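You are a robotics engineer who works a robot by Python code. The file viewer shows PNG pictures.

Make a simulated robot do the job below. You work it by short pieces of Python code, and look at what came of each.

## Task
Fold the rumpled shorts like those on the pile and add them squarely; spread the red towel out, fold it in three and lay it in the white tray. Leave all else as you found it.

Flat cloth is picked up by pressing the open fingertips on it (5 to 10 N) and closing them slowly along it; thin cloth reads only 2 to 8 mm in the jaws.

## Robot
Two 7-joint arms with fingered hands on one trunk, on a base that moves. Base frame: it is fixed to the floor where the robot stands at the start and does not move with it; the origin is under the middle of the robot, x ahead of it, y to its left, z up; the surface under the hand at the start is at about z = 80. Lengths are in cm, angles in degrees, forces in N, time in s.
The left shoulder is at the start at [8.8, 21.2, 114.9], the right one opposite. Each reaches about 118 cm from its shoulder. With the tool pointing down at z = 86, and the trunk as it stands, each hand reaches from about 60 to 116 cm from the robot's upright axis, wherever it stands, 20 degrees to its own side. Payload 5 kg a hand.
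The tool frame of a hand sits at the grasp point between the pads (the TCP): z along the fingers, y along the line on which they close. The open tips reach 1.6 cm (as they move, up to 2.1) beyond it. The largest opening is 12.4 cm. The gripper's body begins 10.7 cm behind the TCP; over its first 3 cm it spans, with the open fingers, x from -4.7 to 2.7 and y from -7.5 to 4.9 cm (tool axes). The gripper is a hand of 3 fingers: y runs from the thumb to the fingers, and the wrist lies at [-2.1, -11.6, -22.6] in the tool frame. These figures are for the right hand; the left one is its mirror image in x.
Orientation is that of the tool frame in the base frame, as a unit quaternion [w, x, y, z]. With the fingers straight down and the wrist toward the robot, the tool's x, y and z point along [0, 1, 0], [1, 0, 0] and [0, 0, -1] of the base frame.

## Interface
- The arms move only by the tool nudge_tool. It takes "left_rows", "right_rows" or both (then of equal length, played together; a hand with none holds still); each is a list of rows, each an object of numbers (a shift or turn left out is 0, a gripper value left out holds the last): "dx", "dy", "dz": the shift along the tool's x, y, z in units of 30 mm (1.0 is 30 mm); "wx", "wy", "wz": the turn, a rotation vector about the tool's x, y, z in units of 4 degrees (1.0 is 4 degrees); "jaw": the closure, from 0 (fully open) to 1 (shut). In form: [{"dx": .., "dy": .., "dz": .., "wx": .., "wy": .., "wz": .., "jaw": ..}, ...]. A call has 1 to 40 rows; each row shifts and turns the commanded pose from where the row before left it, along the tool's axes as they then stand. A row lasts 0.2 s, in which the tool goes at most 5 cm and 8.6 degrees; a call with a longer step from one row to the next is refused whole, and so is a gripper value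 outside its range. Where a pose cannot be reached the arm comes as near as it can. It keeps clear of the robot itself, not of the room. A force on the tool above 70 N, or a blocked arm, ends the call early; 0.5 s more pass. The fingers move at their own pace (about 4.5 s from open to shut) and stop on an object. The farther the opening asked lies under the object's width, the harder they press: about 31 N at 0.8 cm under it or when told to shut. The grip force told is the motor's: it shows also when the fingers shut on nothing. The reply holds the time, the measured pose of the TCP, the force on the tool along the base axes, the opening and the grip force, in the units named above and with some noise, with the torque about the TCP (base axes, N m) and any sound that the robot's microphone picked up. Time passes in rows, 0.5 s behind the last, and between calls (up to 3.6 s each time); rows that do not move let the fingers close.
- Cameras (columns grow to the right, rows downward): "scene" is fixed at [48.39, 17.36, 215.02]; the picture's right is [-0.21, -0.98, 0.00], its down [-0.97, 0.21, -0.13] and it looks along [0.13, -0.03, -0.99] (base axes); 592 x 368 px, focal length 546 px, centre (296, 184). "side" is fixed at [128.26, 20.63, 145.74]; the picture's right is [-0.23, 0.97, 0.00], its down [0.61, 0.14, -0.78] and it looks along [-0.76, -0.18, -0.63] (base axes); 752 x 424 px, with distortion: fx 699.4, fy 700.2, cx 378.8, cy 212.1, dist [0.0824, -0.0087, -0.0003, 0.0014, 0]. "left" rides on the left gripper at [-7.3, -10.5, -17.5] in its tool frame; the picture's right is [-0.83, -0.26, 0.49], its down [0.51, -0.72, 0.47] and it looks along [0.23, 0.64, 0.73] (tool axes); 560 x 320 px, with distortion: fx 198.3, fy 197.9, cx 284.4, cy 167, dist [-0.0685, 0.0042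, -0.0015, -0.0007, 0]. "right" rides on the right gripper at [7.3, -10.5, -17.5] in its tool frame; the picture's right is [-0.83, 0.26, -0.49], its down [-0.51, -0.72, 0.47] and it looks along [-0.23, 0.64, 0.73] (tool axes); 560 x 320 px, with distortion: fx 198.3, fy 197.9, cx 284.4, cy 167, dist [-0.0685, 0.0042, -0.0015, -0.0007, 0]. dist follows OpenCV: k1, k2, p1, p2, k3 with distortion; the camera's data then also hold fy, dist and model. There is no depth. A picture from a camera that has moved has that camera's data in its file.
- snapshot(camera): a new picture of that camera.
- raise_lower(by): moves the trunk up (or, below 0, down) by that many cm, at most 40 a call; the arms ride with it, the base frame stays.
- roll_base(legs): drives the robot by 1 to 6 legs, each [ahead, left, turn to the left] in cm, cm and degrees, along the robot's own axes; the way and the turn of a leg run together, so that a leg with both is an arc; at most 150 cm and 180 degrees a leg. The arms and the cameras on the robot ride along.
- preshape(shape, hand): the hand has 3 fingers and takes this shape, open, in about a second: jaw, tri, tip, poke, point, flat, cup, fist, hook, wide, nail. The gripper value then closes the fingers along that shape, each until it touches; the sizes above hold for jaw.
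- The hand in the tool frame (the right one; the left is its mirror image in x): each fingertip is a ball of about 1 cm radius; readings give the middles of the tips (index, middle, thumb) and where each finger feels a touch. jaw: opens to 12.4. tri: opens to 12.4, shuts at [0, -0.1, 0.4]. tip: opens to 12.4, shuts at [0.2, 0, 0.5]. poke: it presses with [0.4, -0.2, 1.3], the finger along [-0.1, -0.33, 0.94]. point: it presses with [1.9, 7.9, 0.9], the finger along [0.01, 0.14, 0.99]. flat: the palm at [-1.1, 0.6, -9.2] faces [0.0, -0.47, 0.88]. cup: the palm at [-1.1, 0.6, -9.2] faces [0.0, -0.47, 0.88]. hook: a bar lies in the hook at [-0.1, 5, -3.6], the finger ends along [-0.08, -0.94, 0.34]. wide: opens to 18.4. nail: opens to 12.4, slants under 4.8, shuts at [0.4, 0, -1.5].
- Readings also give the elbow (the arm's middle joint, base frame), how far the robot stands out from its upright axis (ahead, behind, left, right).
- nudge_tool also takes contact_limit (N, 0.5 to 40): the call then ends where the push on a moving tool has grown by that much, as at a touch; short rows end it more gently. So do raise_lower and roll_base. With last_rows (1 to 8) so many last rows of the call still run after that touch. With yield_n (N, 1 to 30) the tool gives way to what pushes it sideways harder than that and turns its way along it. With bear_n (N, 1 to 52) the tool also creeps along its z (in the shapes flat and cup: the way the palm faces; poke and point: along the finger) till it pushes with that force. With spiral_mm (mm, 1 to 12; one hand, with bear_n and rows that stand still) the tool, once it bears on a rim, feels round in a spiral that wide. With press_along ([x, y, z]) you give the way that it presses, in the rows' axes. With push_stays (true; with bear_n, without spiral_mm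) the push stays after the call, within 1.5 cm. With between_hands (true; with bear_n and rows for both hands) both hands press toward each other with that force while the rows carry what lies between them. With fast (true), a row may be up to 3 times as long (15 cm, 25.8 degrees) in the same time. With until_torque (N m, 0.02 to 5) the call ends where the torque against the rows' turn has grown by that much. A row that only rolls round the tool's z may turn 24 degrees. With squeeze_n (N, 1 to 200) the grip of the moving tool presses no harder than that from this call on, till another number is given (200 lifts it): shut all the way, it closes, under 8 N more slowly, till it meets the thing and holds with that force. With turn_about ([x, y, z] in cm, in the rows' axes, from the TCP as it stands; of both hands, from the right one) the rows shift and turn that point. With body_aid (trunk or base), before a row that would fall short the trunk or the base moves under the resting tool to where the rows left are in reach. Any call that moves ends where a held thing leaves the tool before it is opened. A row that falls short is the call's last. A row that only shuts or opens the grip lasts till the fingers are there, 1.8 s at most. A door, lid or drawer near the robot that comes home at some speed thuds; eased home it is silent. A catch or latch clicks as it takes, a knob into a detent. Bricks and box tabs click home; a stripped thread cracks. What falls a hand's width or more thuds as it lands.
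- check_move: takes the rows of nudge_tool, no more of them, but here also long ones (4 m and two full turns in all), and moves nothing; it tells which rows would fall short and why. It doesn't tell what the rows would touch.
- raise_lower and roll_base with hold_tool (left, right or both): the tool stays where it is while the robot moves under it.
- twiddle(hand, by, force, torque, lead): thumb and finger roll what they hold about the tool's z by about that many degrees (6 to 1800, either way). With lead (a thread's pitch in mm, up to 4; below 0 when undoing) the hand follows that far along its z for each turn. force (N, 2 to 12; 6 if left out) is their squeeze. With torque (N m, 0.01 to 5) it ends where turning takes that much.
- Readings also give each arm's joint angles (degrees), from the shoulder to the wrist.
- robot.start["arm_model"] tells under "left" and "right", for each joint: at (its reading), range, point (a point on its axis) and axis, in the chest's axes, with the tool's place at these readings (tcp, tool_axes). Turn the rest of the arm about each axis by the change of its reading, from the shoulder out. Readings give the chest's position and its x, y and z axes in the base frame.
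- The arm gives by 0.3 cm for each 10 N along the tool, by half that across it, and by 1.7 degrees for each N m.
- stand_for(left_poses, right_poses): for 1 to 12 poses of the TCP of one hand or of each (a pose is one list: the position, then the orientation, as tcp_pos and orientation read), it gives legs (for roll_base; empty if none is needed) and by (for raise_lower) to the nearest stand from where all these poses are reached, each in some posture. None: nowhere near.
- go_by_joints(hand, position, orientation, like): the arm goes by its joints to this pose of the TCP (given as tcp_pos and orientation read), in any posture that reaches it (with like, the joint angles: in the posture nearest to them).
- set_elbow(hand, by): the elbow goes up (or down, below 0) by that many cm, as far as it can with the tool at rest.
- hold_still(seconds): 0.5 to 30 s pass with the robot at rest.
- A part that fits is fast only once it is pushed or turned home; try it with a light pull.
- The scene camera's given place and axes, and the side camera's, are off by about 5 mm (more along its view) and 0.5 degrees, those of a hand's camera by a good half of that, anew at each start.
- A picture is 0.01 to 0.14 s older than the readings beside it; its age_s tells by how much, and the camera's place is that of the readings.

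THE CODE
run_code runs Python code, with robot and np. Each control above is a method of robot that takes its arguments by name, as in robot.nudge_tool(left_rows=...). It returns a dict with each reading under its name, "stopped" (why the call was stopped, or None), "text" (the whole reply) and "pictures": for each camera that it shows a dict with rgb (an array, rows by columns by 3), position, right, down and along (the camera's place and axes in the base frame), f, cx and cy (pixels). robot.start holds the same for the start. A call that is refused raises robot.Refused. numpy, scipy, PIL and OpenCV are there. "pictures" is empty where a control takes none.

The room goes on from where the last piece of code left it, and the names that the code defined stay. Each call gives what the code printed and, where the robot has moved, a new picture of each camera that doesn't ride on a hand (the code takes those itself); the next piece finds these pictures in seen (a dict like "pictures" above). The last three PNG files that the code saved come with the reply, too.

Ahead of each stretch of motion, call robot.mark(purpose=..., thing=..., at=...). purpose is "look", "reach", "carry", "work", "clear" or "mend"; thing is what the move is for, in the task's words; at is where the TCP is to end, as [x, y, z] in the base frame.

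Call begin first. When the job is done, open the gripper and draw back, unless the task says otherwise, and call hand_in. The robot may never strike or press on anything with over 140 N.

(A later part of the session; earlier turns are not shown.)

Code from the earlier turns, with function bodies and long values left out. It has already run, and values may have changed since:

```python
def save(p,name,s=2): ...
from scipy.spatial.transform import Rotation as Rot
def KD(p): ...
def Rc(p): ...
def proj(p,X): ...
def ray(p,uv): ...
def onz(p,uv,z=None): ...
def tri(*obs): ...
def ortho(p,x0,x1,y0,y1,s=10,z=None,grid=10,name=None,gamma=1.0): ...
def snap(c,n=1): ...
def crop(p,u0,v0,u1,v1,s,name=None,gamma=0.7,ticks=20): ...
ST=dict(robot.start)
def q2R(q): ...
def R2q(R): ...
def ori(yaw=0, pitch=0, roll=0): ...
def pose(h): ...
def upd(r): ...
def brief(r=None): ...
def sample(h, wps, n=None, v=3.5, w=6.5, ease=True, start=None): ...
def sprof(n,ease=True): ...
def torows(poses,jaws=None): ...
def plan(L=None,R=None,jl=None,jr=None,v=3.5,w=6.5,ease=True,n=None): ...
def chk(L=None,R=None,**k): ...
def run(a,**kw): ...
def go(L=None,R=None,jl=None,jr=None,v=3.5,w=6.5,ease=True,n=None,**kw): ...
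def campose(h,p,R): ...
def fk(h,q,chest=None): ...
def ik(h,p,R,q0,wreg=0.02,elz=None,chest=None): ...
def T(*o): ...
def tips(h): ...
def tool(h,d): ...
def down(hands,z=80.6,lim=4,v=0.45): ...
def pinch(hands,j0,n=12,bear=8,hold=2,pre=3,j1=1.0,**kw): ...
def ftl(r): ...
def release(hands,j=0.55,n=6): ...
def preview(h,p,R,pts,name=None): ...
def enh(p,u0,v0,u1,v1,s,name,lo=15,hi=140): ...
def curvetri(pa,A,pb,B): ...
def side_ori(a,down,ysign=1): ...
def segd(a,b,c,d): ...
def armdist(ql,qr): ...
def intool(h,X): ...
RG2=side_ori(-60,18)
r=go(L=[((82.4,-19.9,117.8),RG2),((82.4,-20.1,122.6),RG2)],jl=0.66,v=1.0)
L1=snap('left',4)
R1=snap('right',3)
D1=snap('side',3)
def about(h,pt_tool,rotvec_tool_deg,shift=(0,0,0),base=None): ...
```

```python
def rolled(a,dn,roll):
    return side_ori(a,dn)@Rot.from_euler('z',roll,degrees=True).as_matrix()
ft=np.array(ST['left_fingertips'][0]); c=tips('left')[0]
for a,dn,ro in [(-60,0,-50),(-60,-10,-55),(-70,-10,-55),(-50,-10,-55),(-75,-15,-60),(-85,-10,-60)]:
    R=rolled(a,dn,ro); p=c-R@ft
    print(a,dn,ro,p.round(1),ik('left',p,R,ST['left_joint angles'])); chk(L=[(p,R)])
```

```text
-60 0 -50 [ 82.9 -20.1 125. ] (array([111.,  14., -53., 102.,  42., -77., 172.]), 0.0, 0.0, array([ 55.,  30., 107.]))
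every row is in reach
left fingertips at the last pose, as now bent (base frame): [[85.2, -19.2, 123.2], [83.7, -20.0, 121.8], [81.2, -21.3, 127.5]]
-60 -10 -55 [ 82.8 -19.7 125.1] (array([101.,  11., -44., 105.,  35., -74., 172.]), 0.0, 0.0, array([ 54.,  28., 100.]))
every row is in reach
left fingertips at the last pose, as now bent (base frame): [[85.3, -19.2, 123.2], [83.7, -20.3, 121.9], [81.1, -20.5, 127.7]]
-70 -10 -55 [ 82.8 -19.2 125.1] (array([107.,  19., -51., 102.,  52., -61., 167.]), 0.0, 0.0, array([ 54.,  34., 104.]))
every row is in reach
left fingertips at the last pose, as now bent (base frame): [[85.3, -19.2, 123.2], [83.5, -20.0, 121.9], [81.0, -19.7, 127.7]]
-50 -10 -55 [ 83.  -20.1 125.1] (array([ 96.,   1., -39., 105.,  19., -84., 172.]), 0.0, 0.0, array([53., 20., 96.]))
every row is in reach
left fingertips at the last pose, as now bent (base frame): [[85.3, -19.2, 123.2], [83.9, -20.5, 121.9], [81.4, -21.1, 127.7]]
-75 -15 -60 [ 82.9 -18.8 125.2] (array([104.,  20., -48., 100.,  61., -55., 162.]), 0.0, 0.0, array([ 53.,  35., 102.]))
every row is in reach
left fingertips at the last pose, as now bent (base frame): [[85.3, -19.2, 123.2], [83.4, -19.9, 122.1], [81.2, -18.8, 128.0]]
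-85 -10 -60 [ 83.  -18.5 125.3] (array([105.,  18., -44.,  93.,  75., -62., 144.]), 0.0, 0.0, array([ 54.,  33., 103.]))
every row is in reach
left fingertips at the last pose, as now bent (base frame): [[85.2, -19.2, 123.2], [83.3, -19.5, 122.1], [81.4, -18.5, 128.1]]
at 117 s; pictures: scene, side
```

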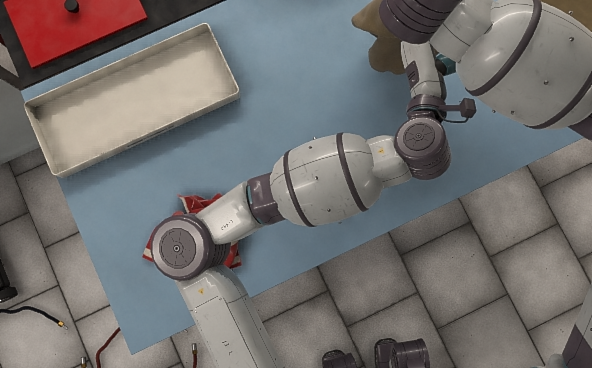

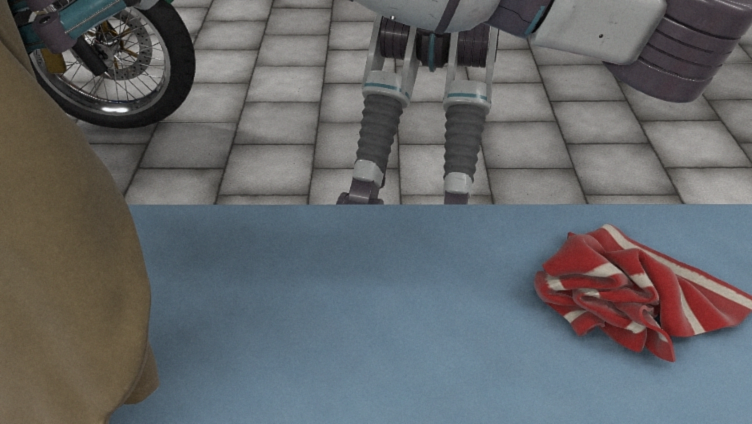

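```python
r=go(L=[((82.9,-20.2,119.5),RG2),((83.2,-20.6,117.6),RG2)],jl=0.36,v=0.8,n=9); print(tips('left'))
L1=snap('left',4); R1=snap('right',3); D1=snap('side',3); enh(R1,160,190,360,320,7,'b.png',20,170); enh(L1,220,60,420,260,6,'c.png',15,130);
```

```text
t 119.2 stopped: None
  left [83.14, -20.55, 117.56] z [ 0.47 -0.82 -0.31] y [ 0.87  0.5  -0.  ] F [-1.5, 0.9, 1.4] w 7.54 g 0.0 J [117.3, 20.9, -74.2, 106.5, 21.0, -68.8, 146.6] el [54.51, 35.0, 111.4]
  right [91.0, -16.93, 131.96] z [ 0.24 -0.24 -0.94] y [ 0.66 -0.67  0.34] F [0.0, 0.2, -2.5] w 0.5 g 31.2 J [156.1, 23.5, -100.4, 75.0, -119.9, 101.4, -95.6] el [47.1, -36.99, 139.12]
[[ 87.8 -18.8 118.2]
 [ 87.3 -18.  115.9]
 [ 79.  -23.2 117.5]]
at 120 s; pictures: scene, side, b.png, c.png
```

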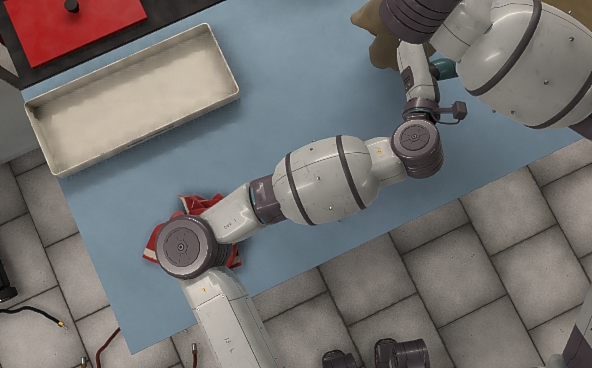

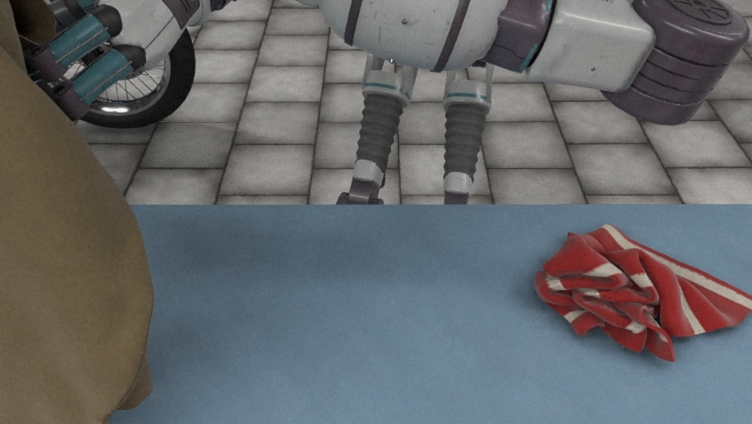

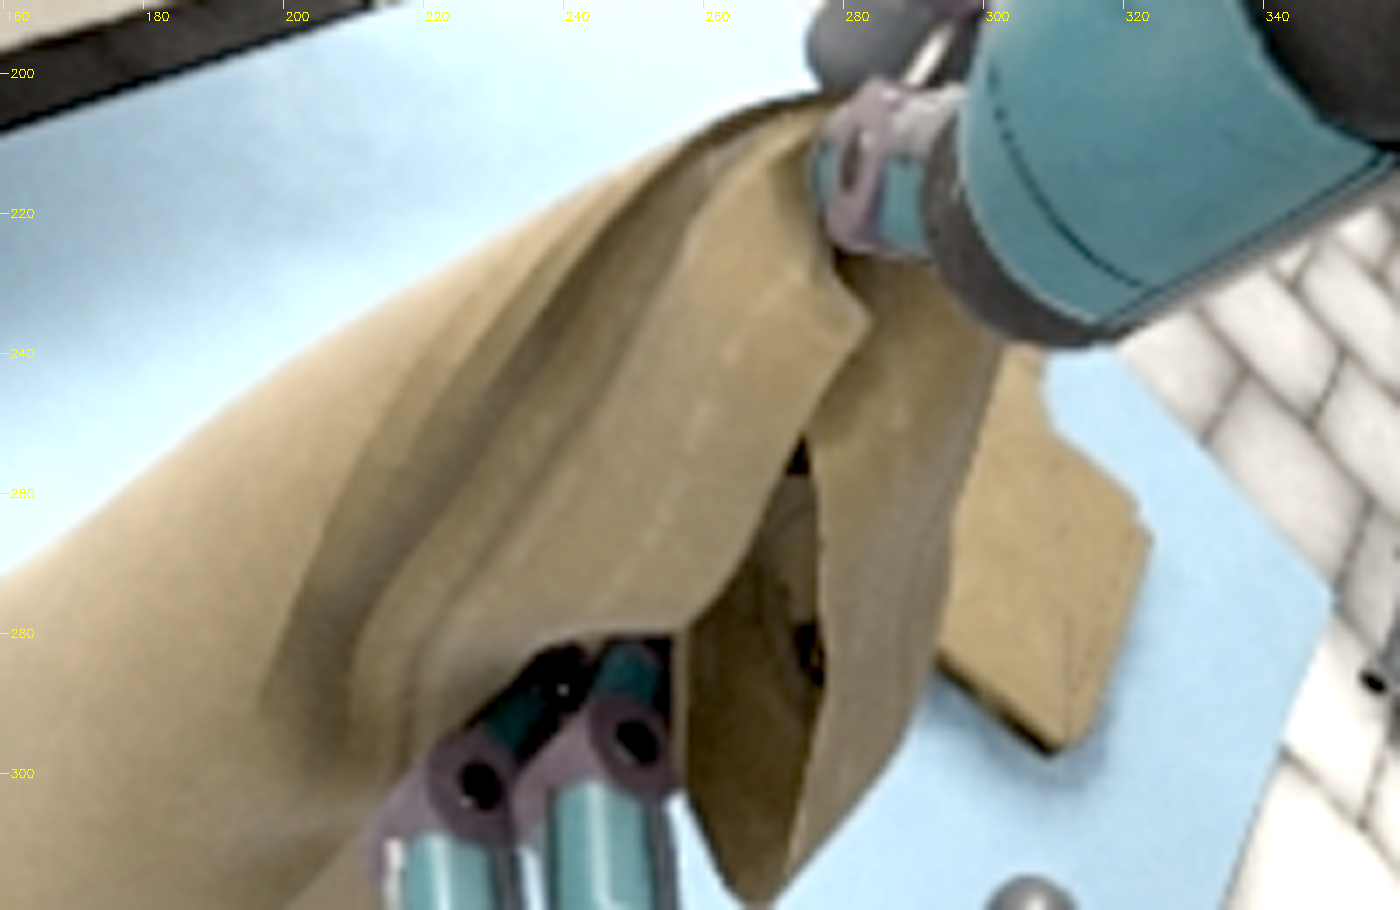

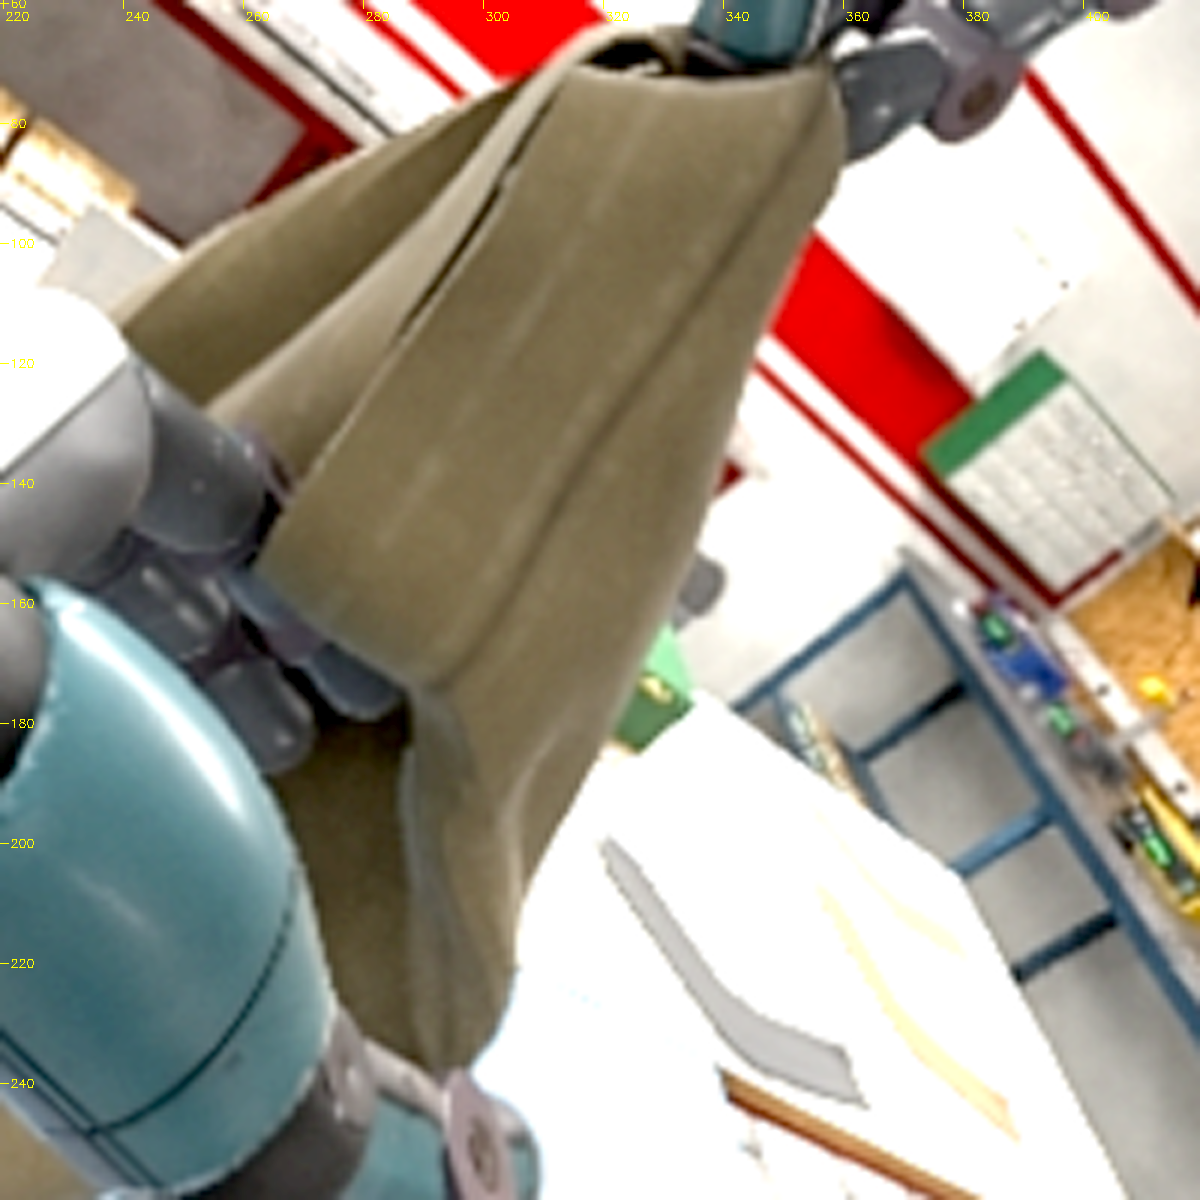

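```python
for a,b in [((262,153),(267,321)),((292,174),(288,297))]:
    X,res=tri((L1,a),(R1,b)); print(X.round(1),np.round(res,2),intool('left',X))
r=go(L=[((83.6,-19.6,122.3),RG2)],v=0.9); print(tips('left'))
L1=snap('left',4); R1=snap('right',3); enh(R1,160,190,360,320,7,'b.png',20,170); enh(L1,220,80,420,280,6,'c.png',15,130);
```

```text
[ 82.7 -15.2 121.5] [0.28 0.28] [-2.3  2.3 -5.8]
[ 83.4 -19.1 121.6] [0.57 0.57] [-3.5  1.  -2.4]
t 121.4 stopped: None
  left [83.56, -19.61, 122.33] z [ 0.47 -0.82 -0.31] y [ 0.87  0.5  -0.  ] F [-1.2, 0.7, 1.0] w 7.54 g 0.1 J [120.5, 21.2, -71.8, 105.3, 25.8, -69.3, 143.8] el [54.61, 35.29, 114.09]
  right [91.03, -16.94, 131.93] z [ 0.24 -0.24 -0.94] y [ 0.66 -0.67  0.34] F [-0.2, 0.3, -2.5] w 0.5 g 31.1 J [156.0, 23.5, -100.5, 75.0, -119.9, 101.4, -95.6] el [47.1, -36.99, 139.12]
[[ 88.2 -17.9 122.9]
 [ 87.7 -17.1 120.7]
 [ 79.4 -22.3 122.3]]
at 122 s; pictures: scene, side, b.png, c.png
```

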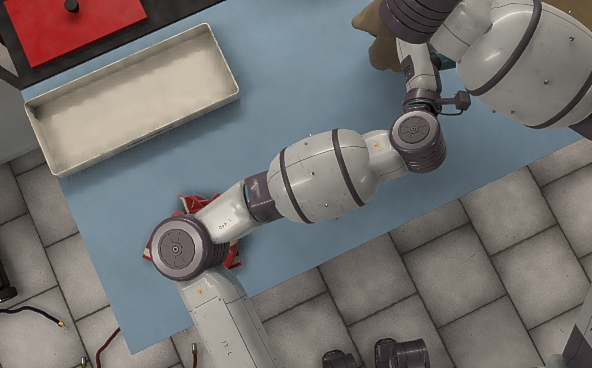

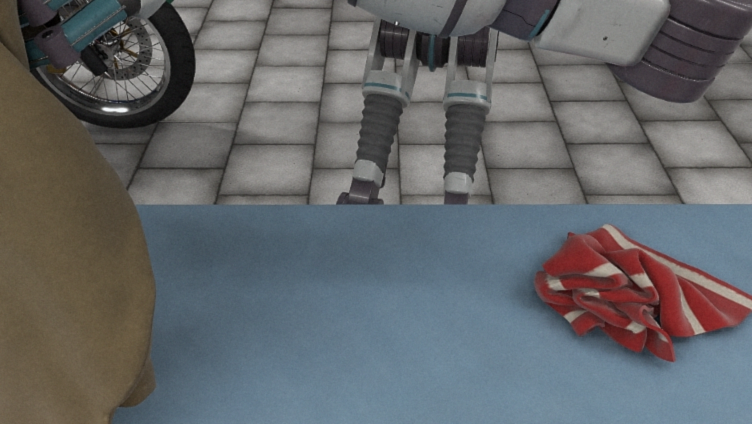

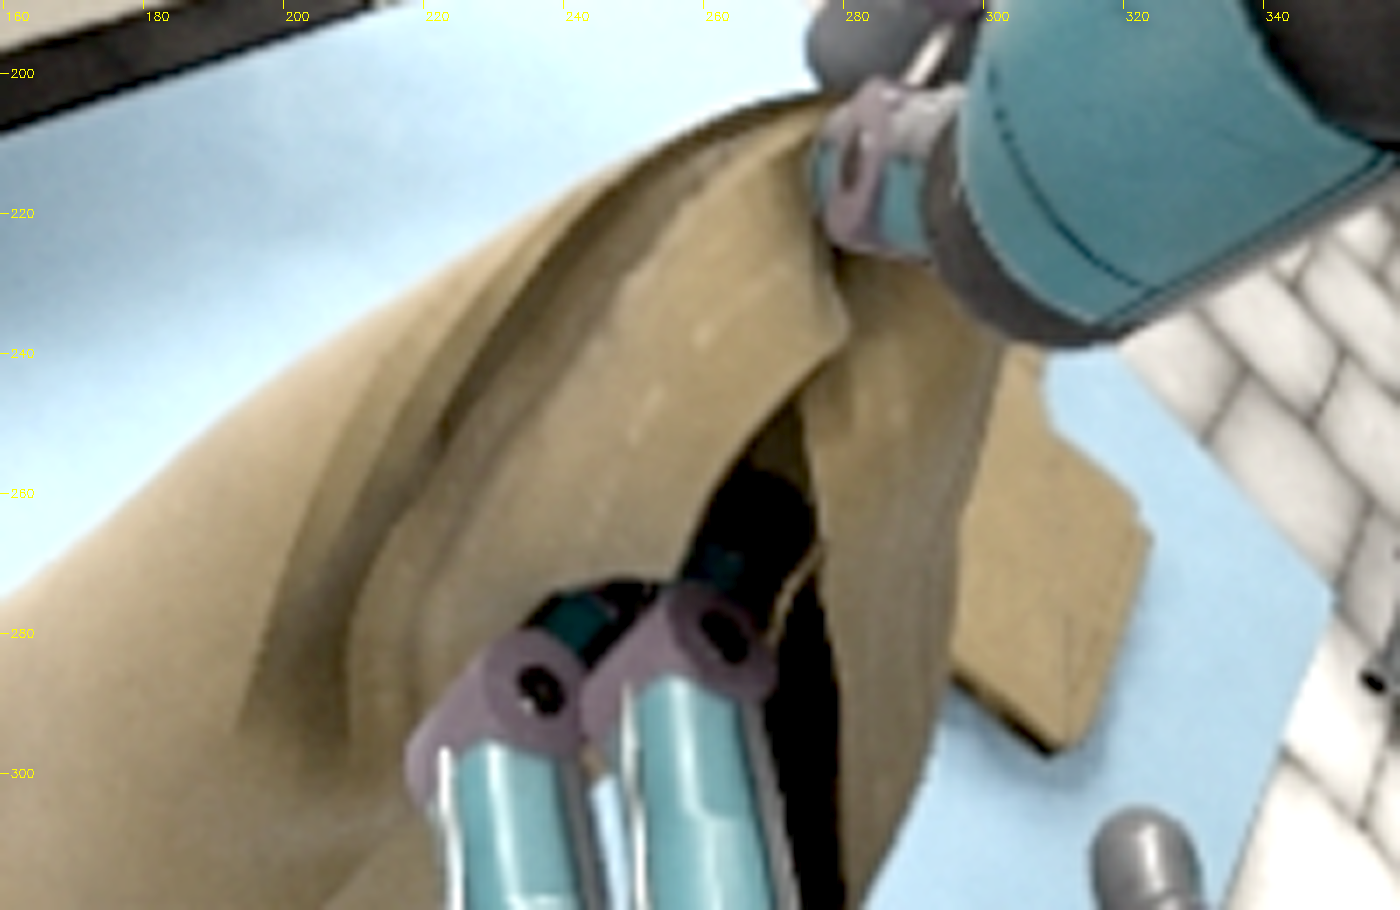

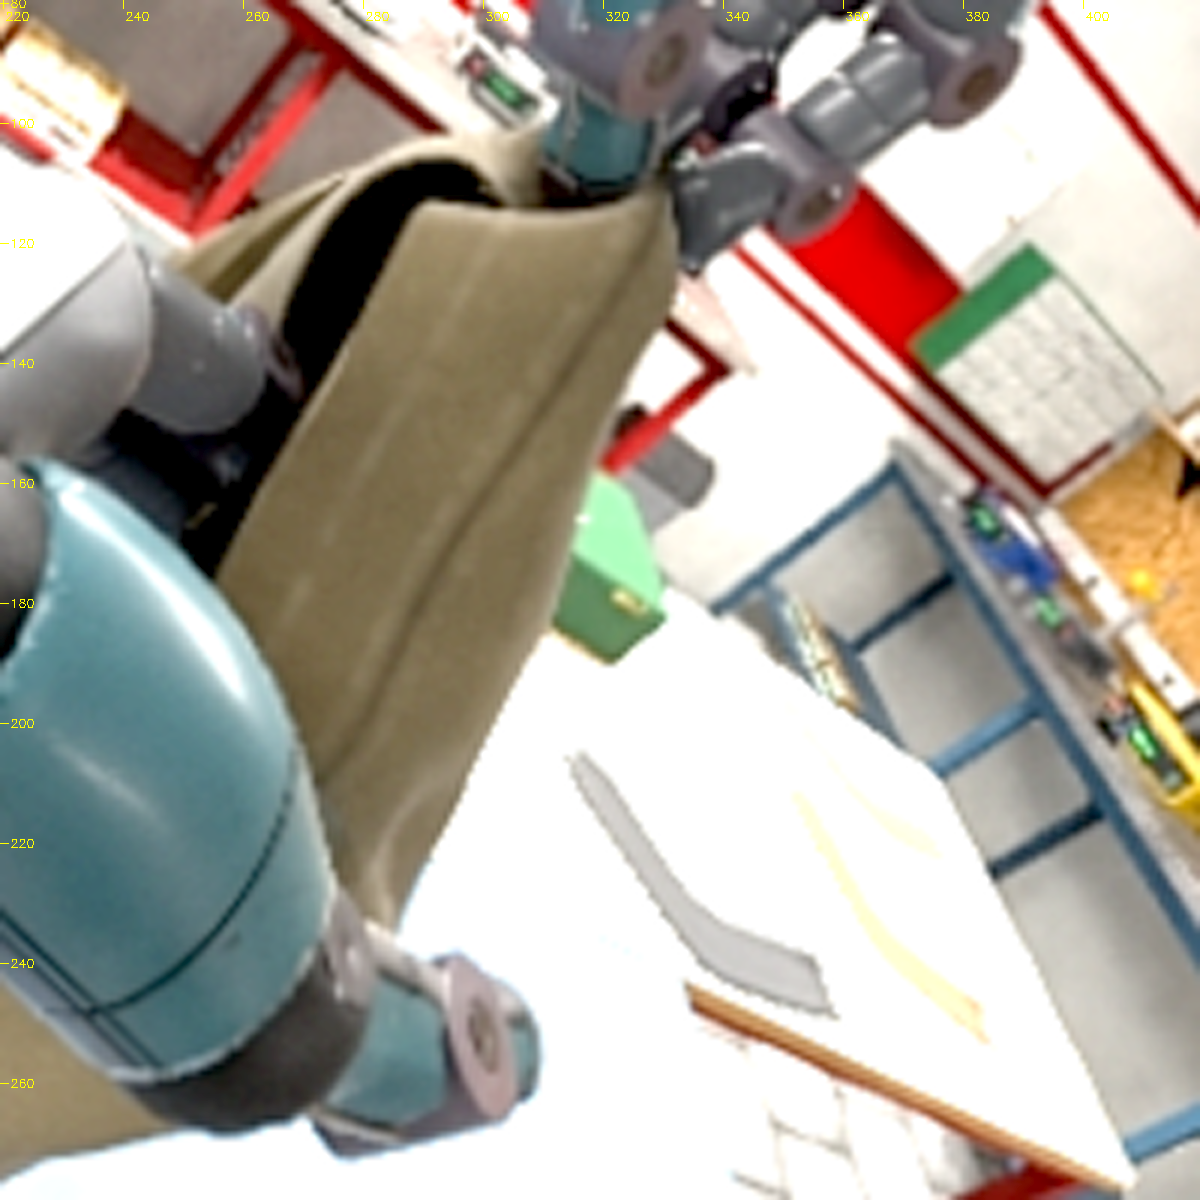

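```python
robot.mark(purpose='work',thing='rumpled shorts, grip the waist corner',at=[83.2,-19.0,123.2])
a=plan(L=[((83.3,-19.0,123.2),RG2)],n=5,ease=False)
rows=[dict(r_,jaw=float(j)) for r_,j in zip(a['left_rows'],np.linspace(.41,.61,5))]+[{'jaw':float(j)} for j in np.linspace(.66,1,8)]+[{'jaw':1.0}]*2
r=upd(robot.nudge_tool(left_rows=rows)); brief(r); ftl(r)
L1=snap('left',3); R1=snap('right',3); enh(R1,160,190,360,320,7,'b.png',20,170); enh(L1,200,80,400,280,6,'c.png',15,130);
```

```text
t 127.1 stopped: None
  left [83.32, -19.0, 123.18] z [ 0.48 -0.82 -0.31] y [0.86 0.51 0.  ] F [-0.3, 0.9, 1.6] w 0.56 g 30.9 J [120.7, 21.6, -71.3, 106.0, 25.7, -70.1, 143.8] el [54.49, 35.6, 114.29]
  right [91.01, -16.95, 131.93] z [ 0.24 -0.24 -0.94] y [ 0.66 -0.67  0.34] F [-0.7, 0.2, -3.2] w 0.5 g 30.9 J [156.0, 23.5, -100.5, 75.1, -119.9, 101.4, -95.5] el [47.1, -36.99, 139.12]
['left_fingertips: [[-0.97, 1.35, 0.53], [1.48, 0.92, 0.18], [-0.14, -0.4, 0.08]]', 'right_fingertips: [[0.64, 1.22, 0.41], [-1.66, 1.26, 0.41], [-0.2, -0.65, 0.12]]']
at 129 s; pictures: scene, side, b.png, c.png
```

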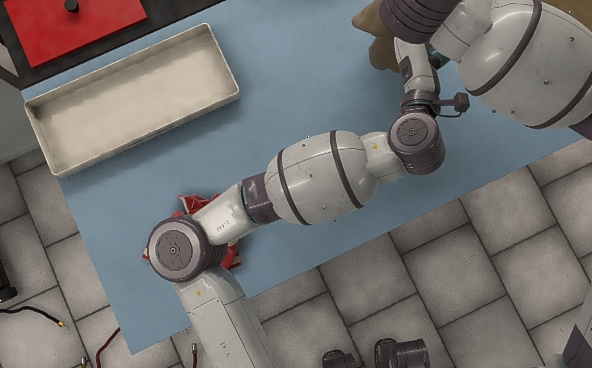

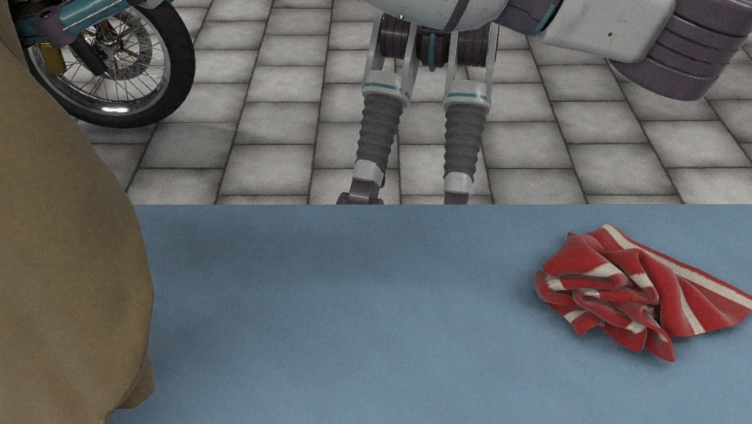

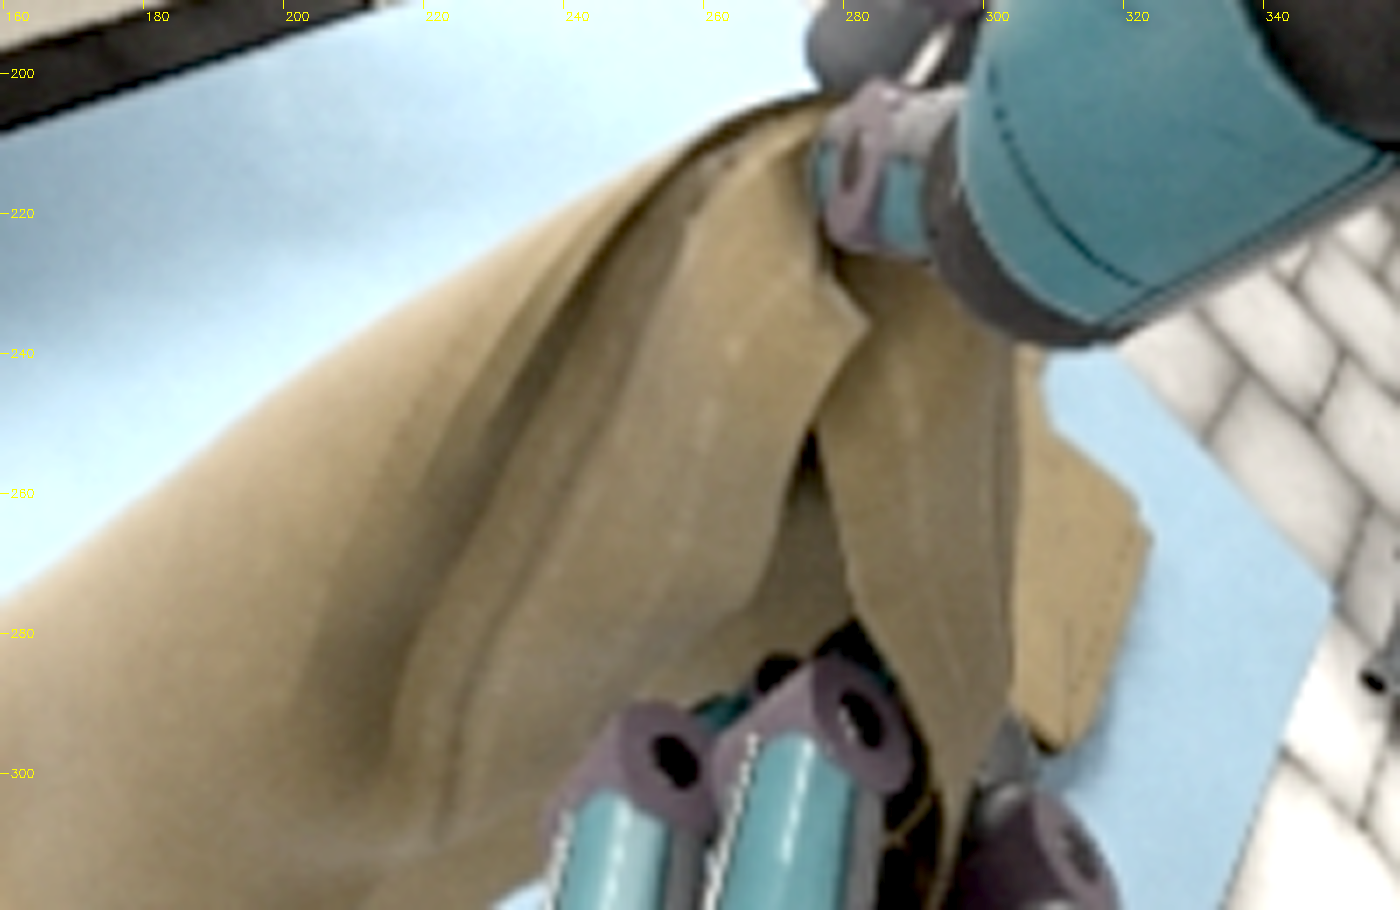

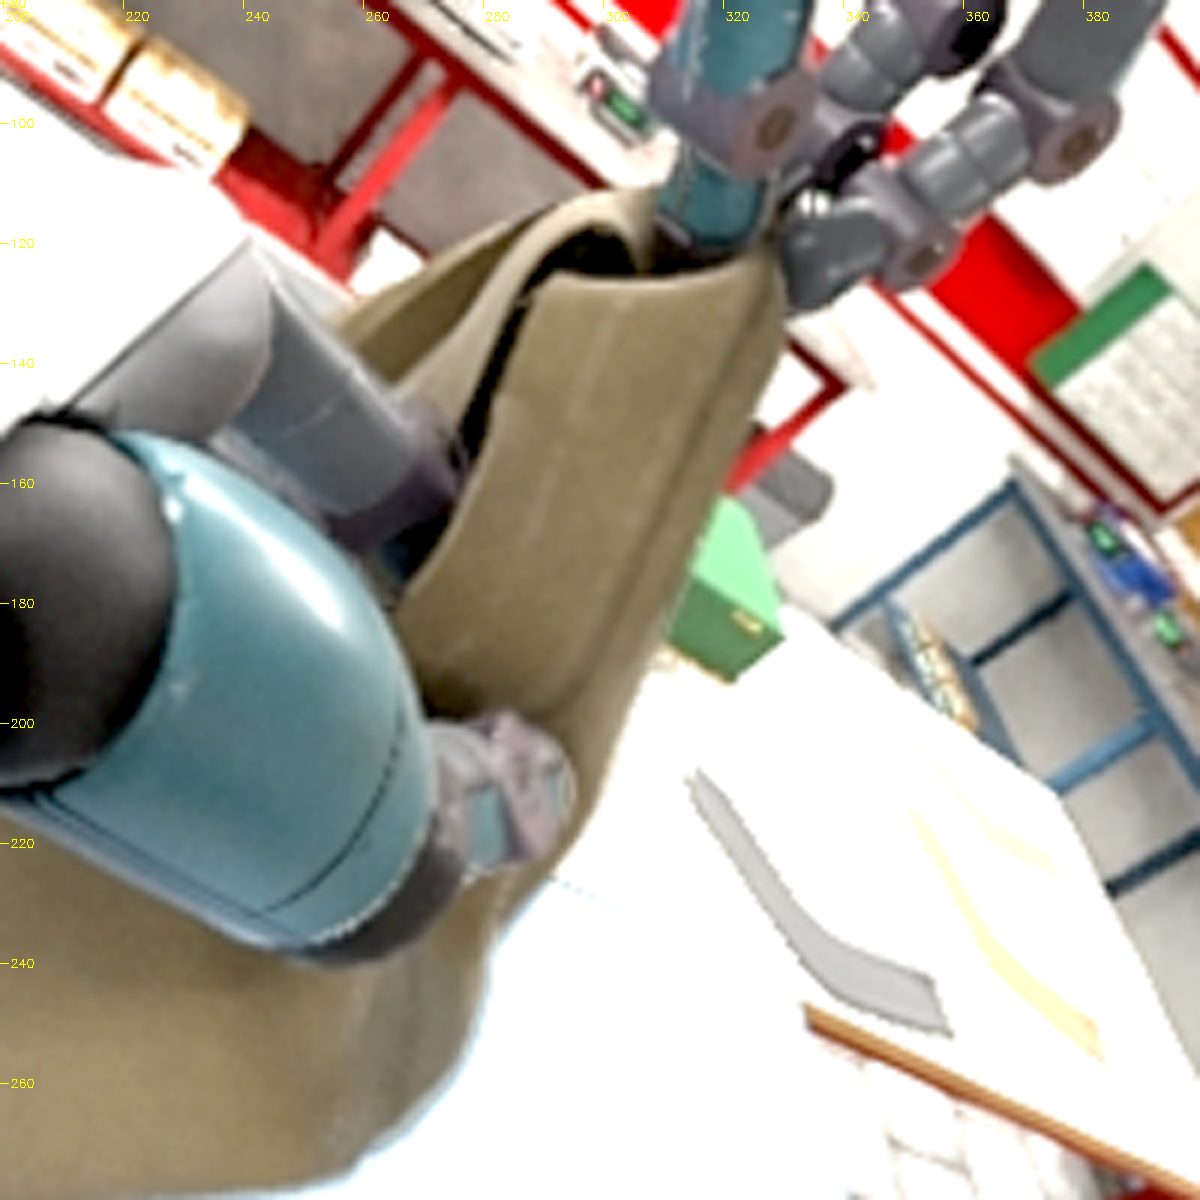

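```python
Lw=[((81,-12,126),side_ori(-65,35)),((82,2,139),ori(-10,25,-15))]; Rw=[((93,-24,136),ori(-40,20,0)),((84,-44,122),ori(0,20,10))]
r=chk(Lw,Rw,v=2.2,w=5)
if 'every row' in r['text']:
    robot.mark(purpose='clear',thing='rumpled shorts, let go of the middle of the waistband',at=[93,-24,136])
    r=release(['right'],0.4,5); brief(r)
    robot.mark(purpose='work',thing='rumpled shorts, hang from the waist corner',at=[82,2,139])
    r=go(Lw,Rw,v=2.2,w=5); ftl(r)
    L1=snap('left',2); R1=snap('right',2); save(L1,'a.png',2); save(R1,'b.png',3)
```

```text
every row is in reach
left fingertips at the last pose, as now bent (base frame): [[83.2, 0.8, 139.4], [83.2, 3.3, 138.9], [81.7, 2.0, 138.8]]
right fingertips at the last pose, as now bent (base frame): [[85.2, -43.4, 122.2], [85.2, -45.6, 121.8], [83.3, -44.1, 121.6]]
t 130.8 stopped: None
  left [83.31, -19.01, 123.14] z [ 0.48 -0.82 -0.31] y [0.86 0.51 0.  ] F [-1.2, 0.5, 1.0] w 0.49 g 30.8 J [120.7, 21.6, -71.3, 106.0, 25.7, -70.1, 143.7] el [54.49, 35.6, 114.29]
  right [91.02, -16.96, 131.93] z [ 0.24 -0.24 -0.94] y [ 0.66 -0.67  0.34] F [0.2, 0.0, -0.5] w 7.43 g 0.1 J [156.0, 23.5, -100.5, 75.1, -119.9, 101.4, -95.6] el [47.1, -36.99, 139.12]
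t 135.9 stopped: None
  left [81.99, 1.88, 139.14] z [ 0.38 -0.3  -0.88] y [ 0.91 -0.05  0.41] F [-0.3, 0.1, -2.1] w 0.27 g 30.7 J [146.1, 35.2, -72.7, 94.8, 67.7, -73.2, 62.7] el [46.09, 45.9, 132.01]
  right [83.9, -44.11, 122.07] z [ 0.34  0.16 -0.93] y [ 0.94 -0.06  0.34] F [-0.5, 0.4, -0.1] w 7.43 g 0.2 J [144.0, 69.8, -87.6, 95.2, -101.4, 57.3, -144.9] el [27.31, -64.8, 122.11]
['left_fingertips: [[-0.43, 1.35, 0.47], [1.62, 0.92, 0.34], [0.22, -0.48, 0.14]]', 'right_fingertips: [[0.78, 4.67, 0.48], [-1.49, 4.75, 0.52], [0.08, -4.88, 0.42]]']
at 138 s; pictures: scene, side, a.png, b.png
```

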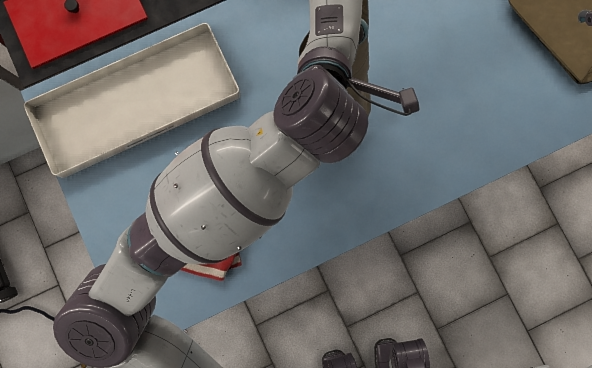

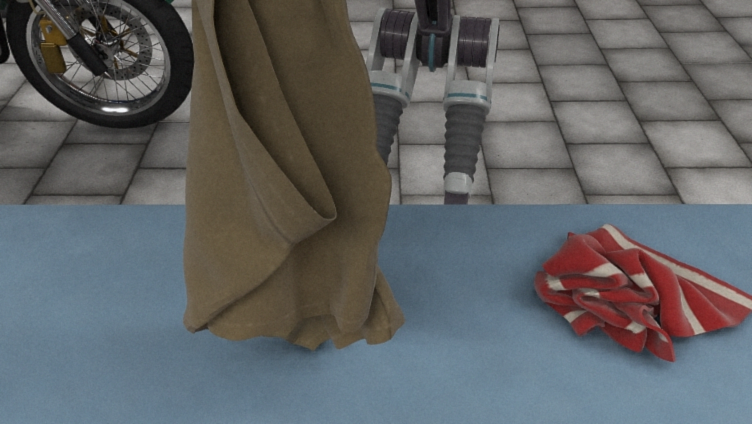

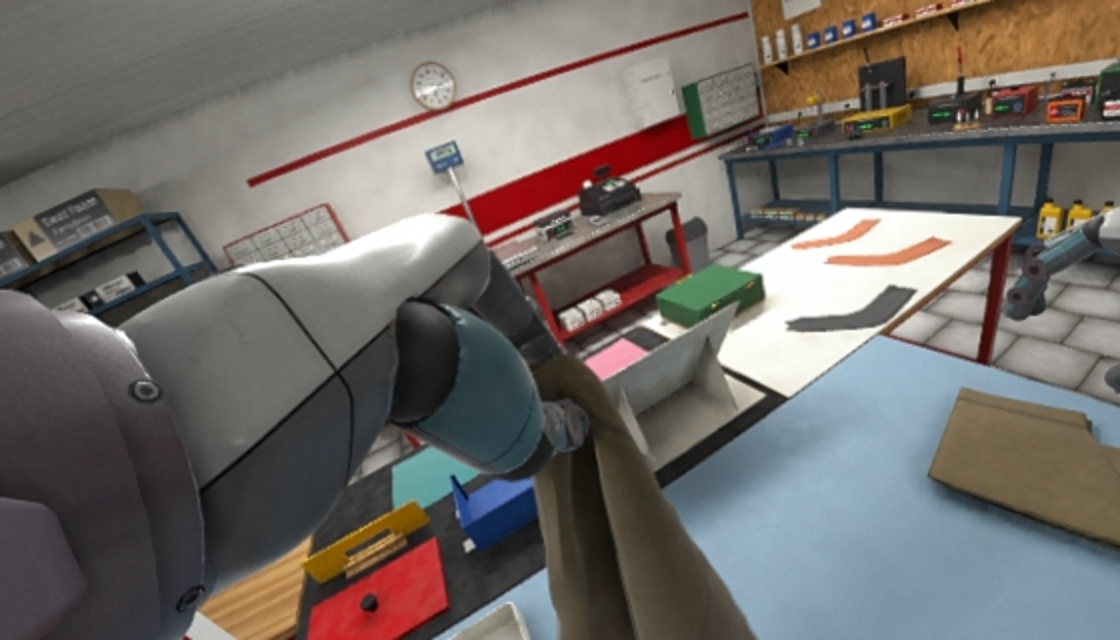

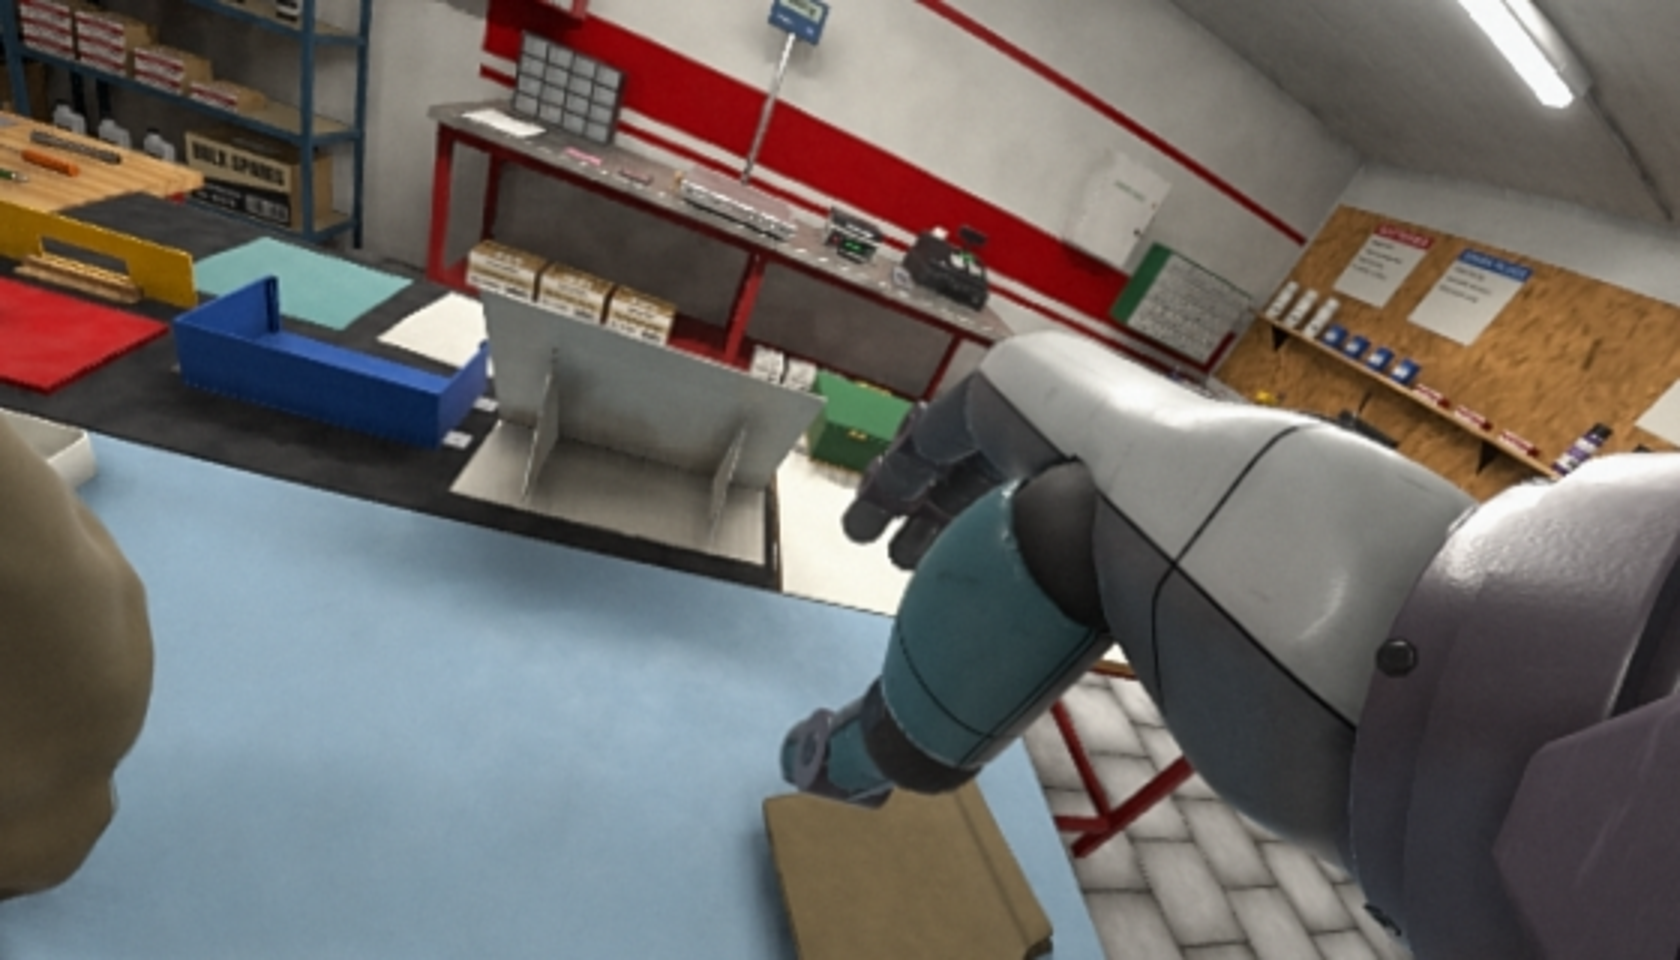

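```python
D1=snap('side',4); enh(D1,170,0,420,360,3,'a.png',20,150)
g=pose('left')[0]
for t in range(48,62,2):
    X=D1['position']+t*ray(D1,(335,217)); Y=D1['position']+t*ray(D1,(292,243)); print(t,X.round(1),round(np.linalg.norm(X-g),1),Y.round(1),round(np.linalg.norm(Y-g),1))
Rl=pose('left')[1]
for dy in (-120,-150):
    for R in (ori(-10+dy,0,0),ori(-10+dy,-20,20),ori(-10+dy,-25,0),Rot.from_euler('z',dy,degrees=True).as_matrix()@Rl):
        print(dy,R[:,2].round(2),ik('left',np.array([84,-2,146.]),R,ST['left_joint angles']))
for a in (70,90,110):
    print(a,ik('right',np.array([79,-10,114.]),side_ori(a,20,-1),ST['right_joint angles']))
```

```text
48 [ 92.9   9.3 115.3] 27.3 [ 94.9   6.8 114.1] 28.6
50 [ 91.4   8.9 114. ] 27.7 [ 93.5   6.2 112.8] 29.1
52 [ 90.    8.4 112.8] 28.3 [ 92.1   5.7 111.5] 29.7
54 [ 88.5   7.9 111.5] 29.0 [ 90.7   5.1 110.2] 30.4
56 [ 87.    7.5 110.2] 29.9 [ 89.3   4.5 108.9] 31.3
58 [ 85.5   7.  109. ] 30.8 [ 87.9   3.9 107.5] 32.2
60 [ 84.1   6.5 107.7] 31.9 [ 86.5   3.4 106.2] 33.3
-120 [ 0.  0. -1.] (array([ 159.,   -2., -107.,   12.,  158., -115.,  -91.]), 4.02, 14.4, array([ 48.,  16., 142.]))
-120 [ 0.47  0.06 -0.88] (array([ 156.,   -4.,  -55.,   16.,   92., -114.,  -97.]), 0.17, 0.6, array([ 47.,  15., 143.]))
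-120 [ 0.27  0.32 -0.91] (array([ 164.,   -9., -122.,   12.,  147., -115., -103.]), 2.79, 10.3, array([ 46.,  11., 144.]))
-120 [-0.45 -0.18 -0.88] (array([ 150.,    2.,  -81.,   11.,  161., -115.,  -64.]), 5.8, 19.3, array([ 51.,  19., 137.]))
-150 [ 0.  0. -1.] (array([ 164.,    0., -120.,   24.,  164., -115., -120.]), 5.14, 24.6, array([ 46.,  18., 145.]))
-150 [ 0.43 -0.19 -0.88] (array([ 162.,   -3., -108.,   14.,  149., -115., -128.]), 1.24, 5.1, array([ 47.,  15., 144.]))
-150 [ 0.4   0.14 -0.91] (array([ 168.,   -9., -141.,   19.,  164., -115., -134.]), 2.51, 11.3, array([ 44.,  12., 146.]))
-150 [-0.48  0.07 -0.88] (array([ 151.,    6.,  -86.,   24.,  164., -115.,  -79.]), 8.47, 37.8, array([ 51.,  23., 137.]))
70 (array([ 107.,   60.,  -65.,  120., -133.,   40.,  -60.]), 0.01, 0.1, array([ 35., -61., 109.]))
90 (array([ 124.,   62.,  -85.,  108.,  -76.,   22., -115.]), 0.0, 0.0, array([ 35., -62., 116.]))
110 (array([ 110.,   54.,  -66.,   94.,  -47.,   45., -152.]), 0.0, 0.0, array([ 39., -58., 109.]))
at 139 s; pictures: a.png
```

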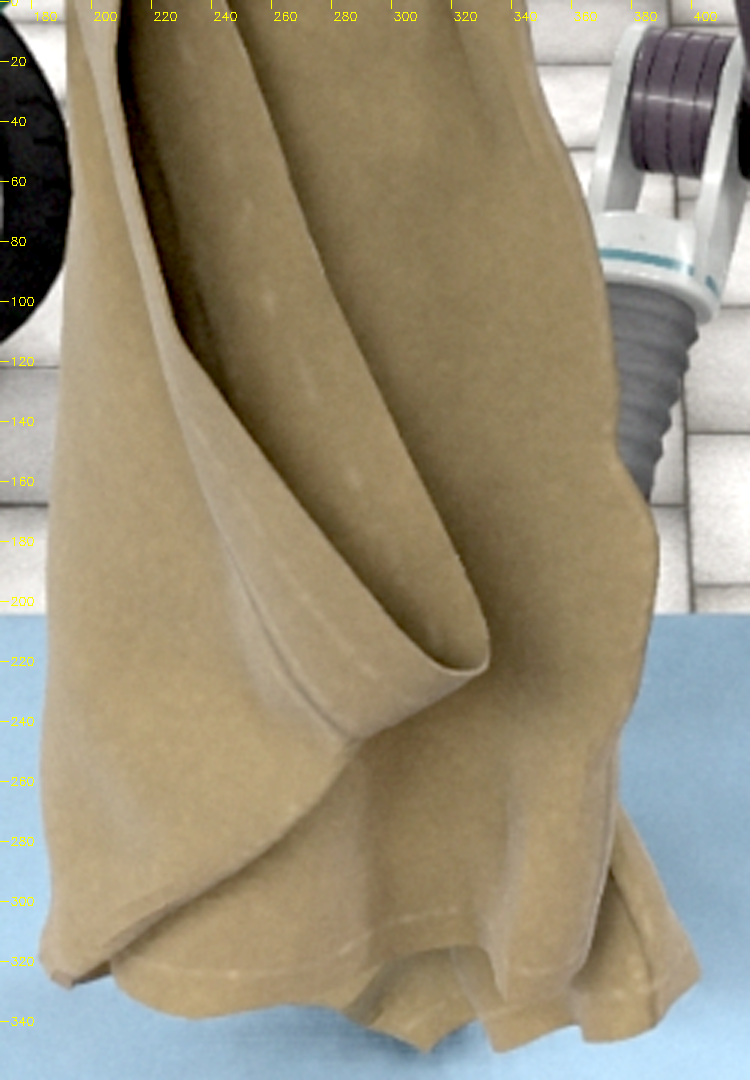

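```python
Lw=[((80,1,144),ori(-55,15,10)),((76,0,145),ori(-120,-10,28))]; Rw=[((84,-30,117),side_ori(100,20,-1))]
r=chk(Lw,Rw,v=2.2,w=5.5)
if 'every row' in r['text']:
    robot.mark(purpose='reach',thing='rumpled shorts, second waist corner',at=[84,-30,117])
    r=go(Lw,Rw,jr=0.3,v=2.2,w=5.5); ftl(r)
    L1=snap('left',2); R1=snap('right',3); save(L1,'a.png',2); save(R1,'b.png',3)
```

```text
every row is in reach
left fingertips at the last pose, as now bent (base frame): [[75.4, -0.9, 144.2], [77.0, -1.4, 145.3], [76.3, 0.5, 145.0]]
right fingertips at the last pose, as now bent (base frame): [[88.4, -28.3, 117.6], [88.6, -29.1, 115.4], [79.1, -30.4, 116.9]]
t 145.0 stopped: None
  left [75.99, 0.06, 145.02] z [ 0.49 -0.08 -0.87] y [-0.42 -0.89 -0.16] F [0.5, -0.4, -2.3] w 0.25 g 30.8 J [147.8, 18.9, -58.5, 62.4, 111.2, -99.3, -66.9] el [50.01, 33.8, 136.01]
  right [83.93, -29.85, 117.04] z [-0.17  0.93 -0.34] y [ 0.98  0.18 -0.  ] F [-0.1, -1.2, 0.1] w 8.75 g 0.1 J [119.0, 62.7, -74.4, 79.6, -34.4, 52.3, -163.6] el [33.7, -62.09, 114.09]
['left_fingertips: [[-0.43, 1.35, 0.47], [1.62, 0.92, 0.34], [0.12, -0.44, 0.12]]', 'right_fingertips: [[0.85, 5.27, 0.48], [-1.54, 5.35, 0.5], [0.02, -5.41, 0.41]]']
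at 147 s; pictures: scene, side, a.png, b.png
```

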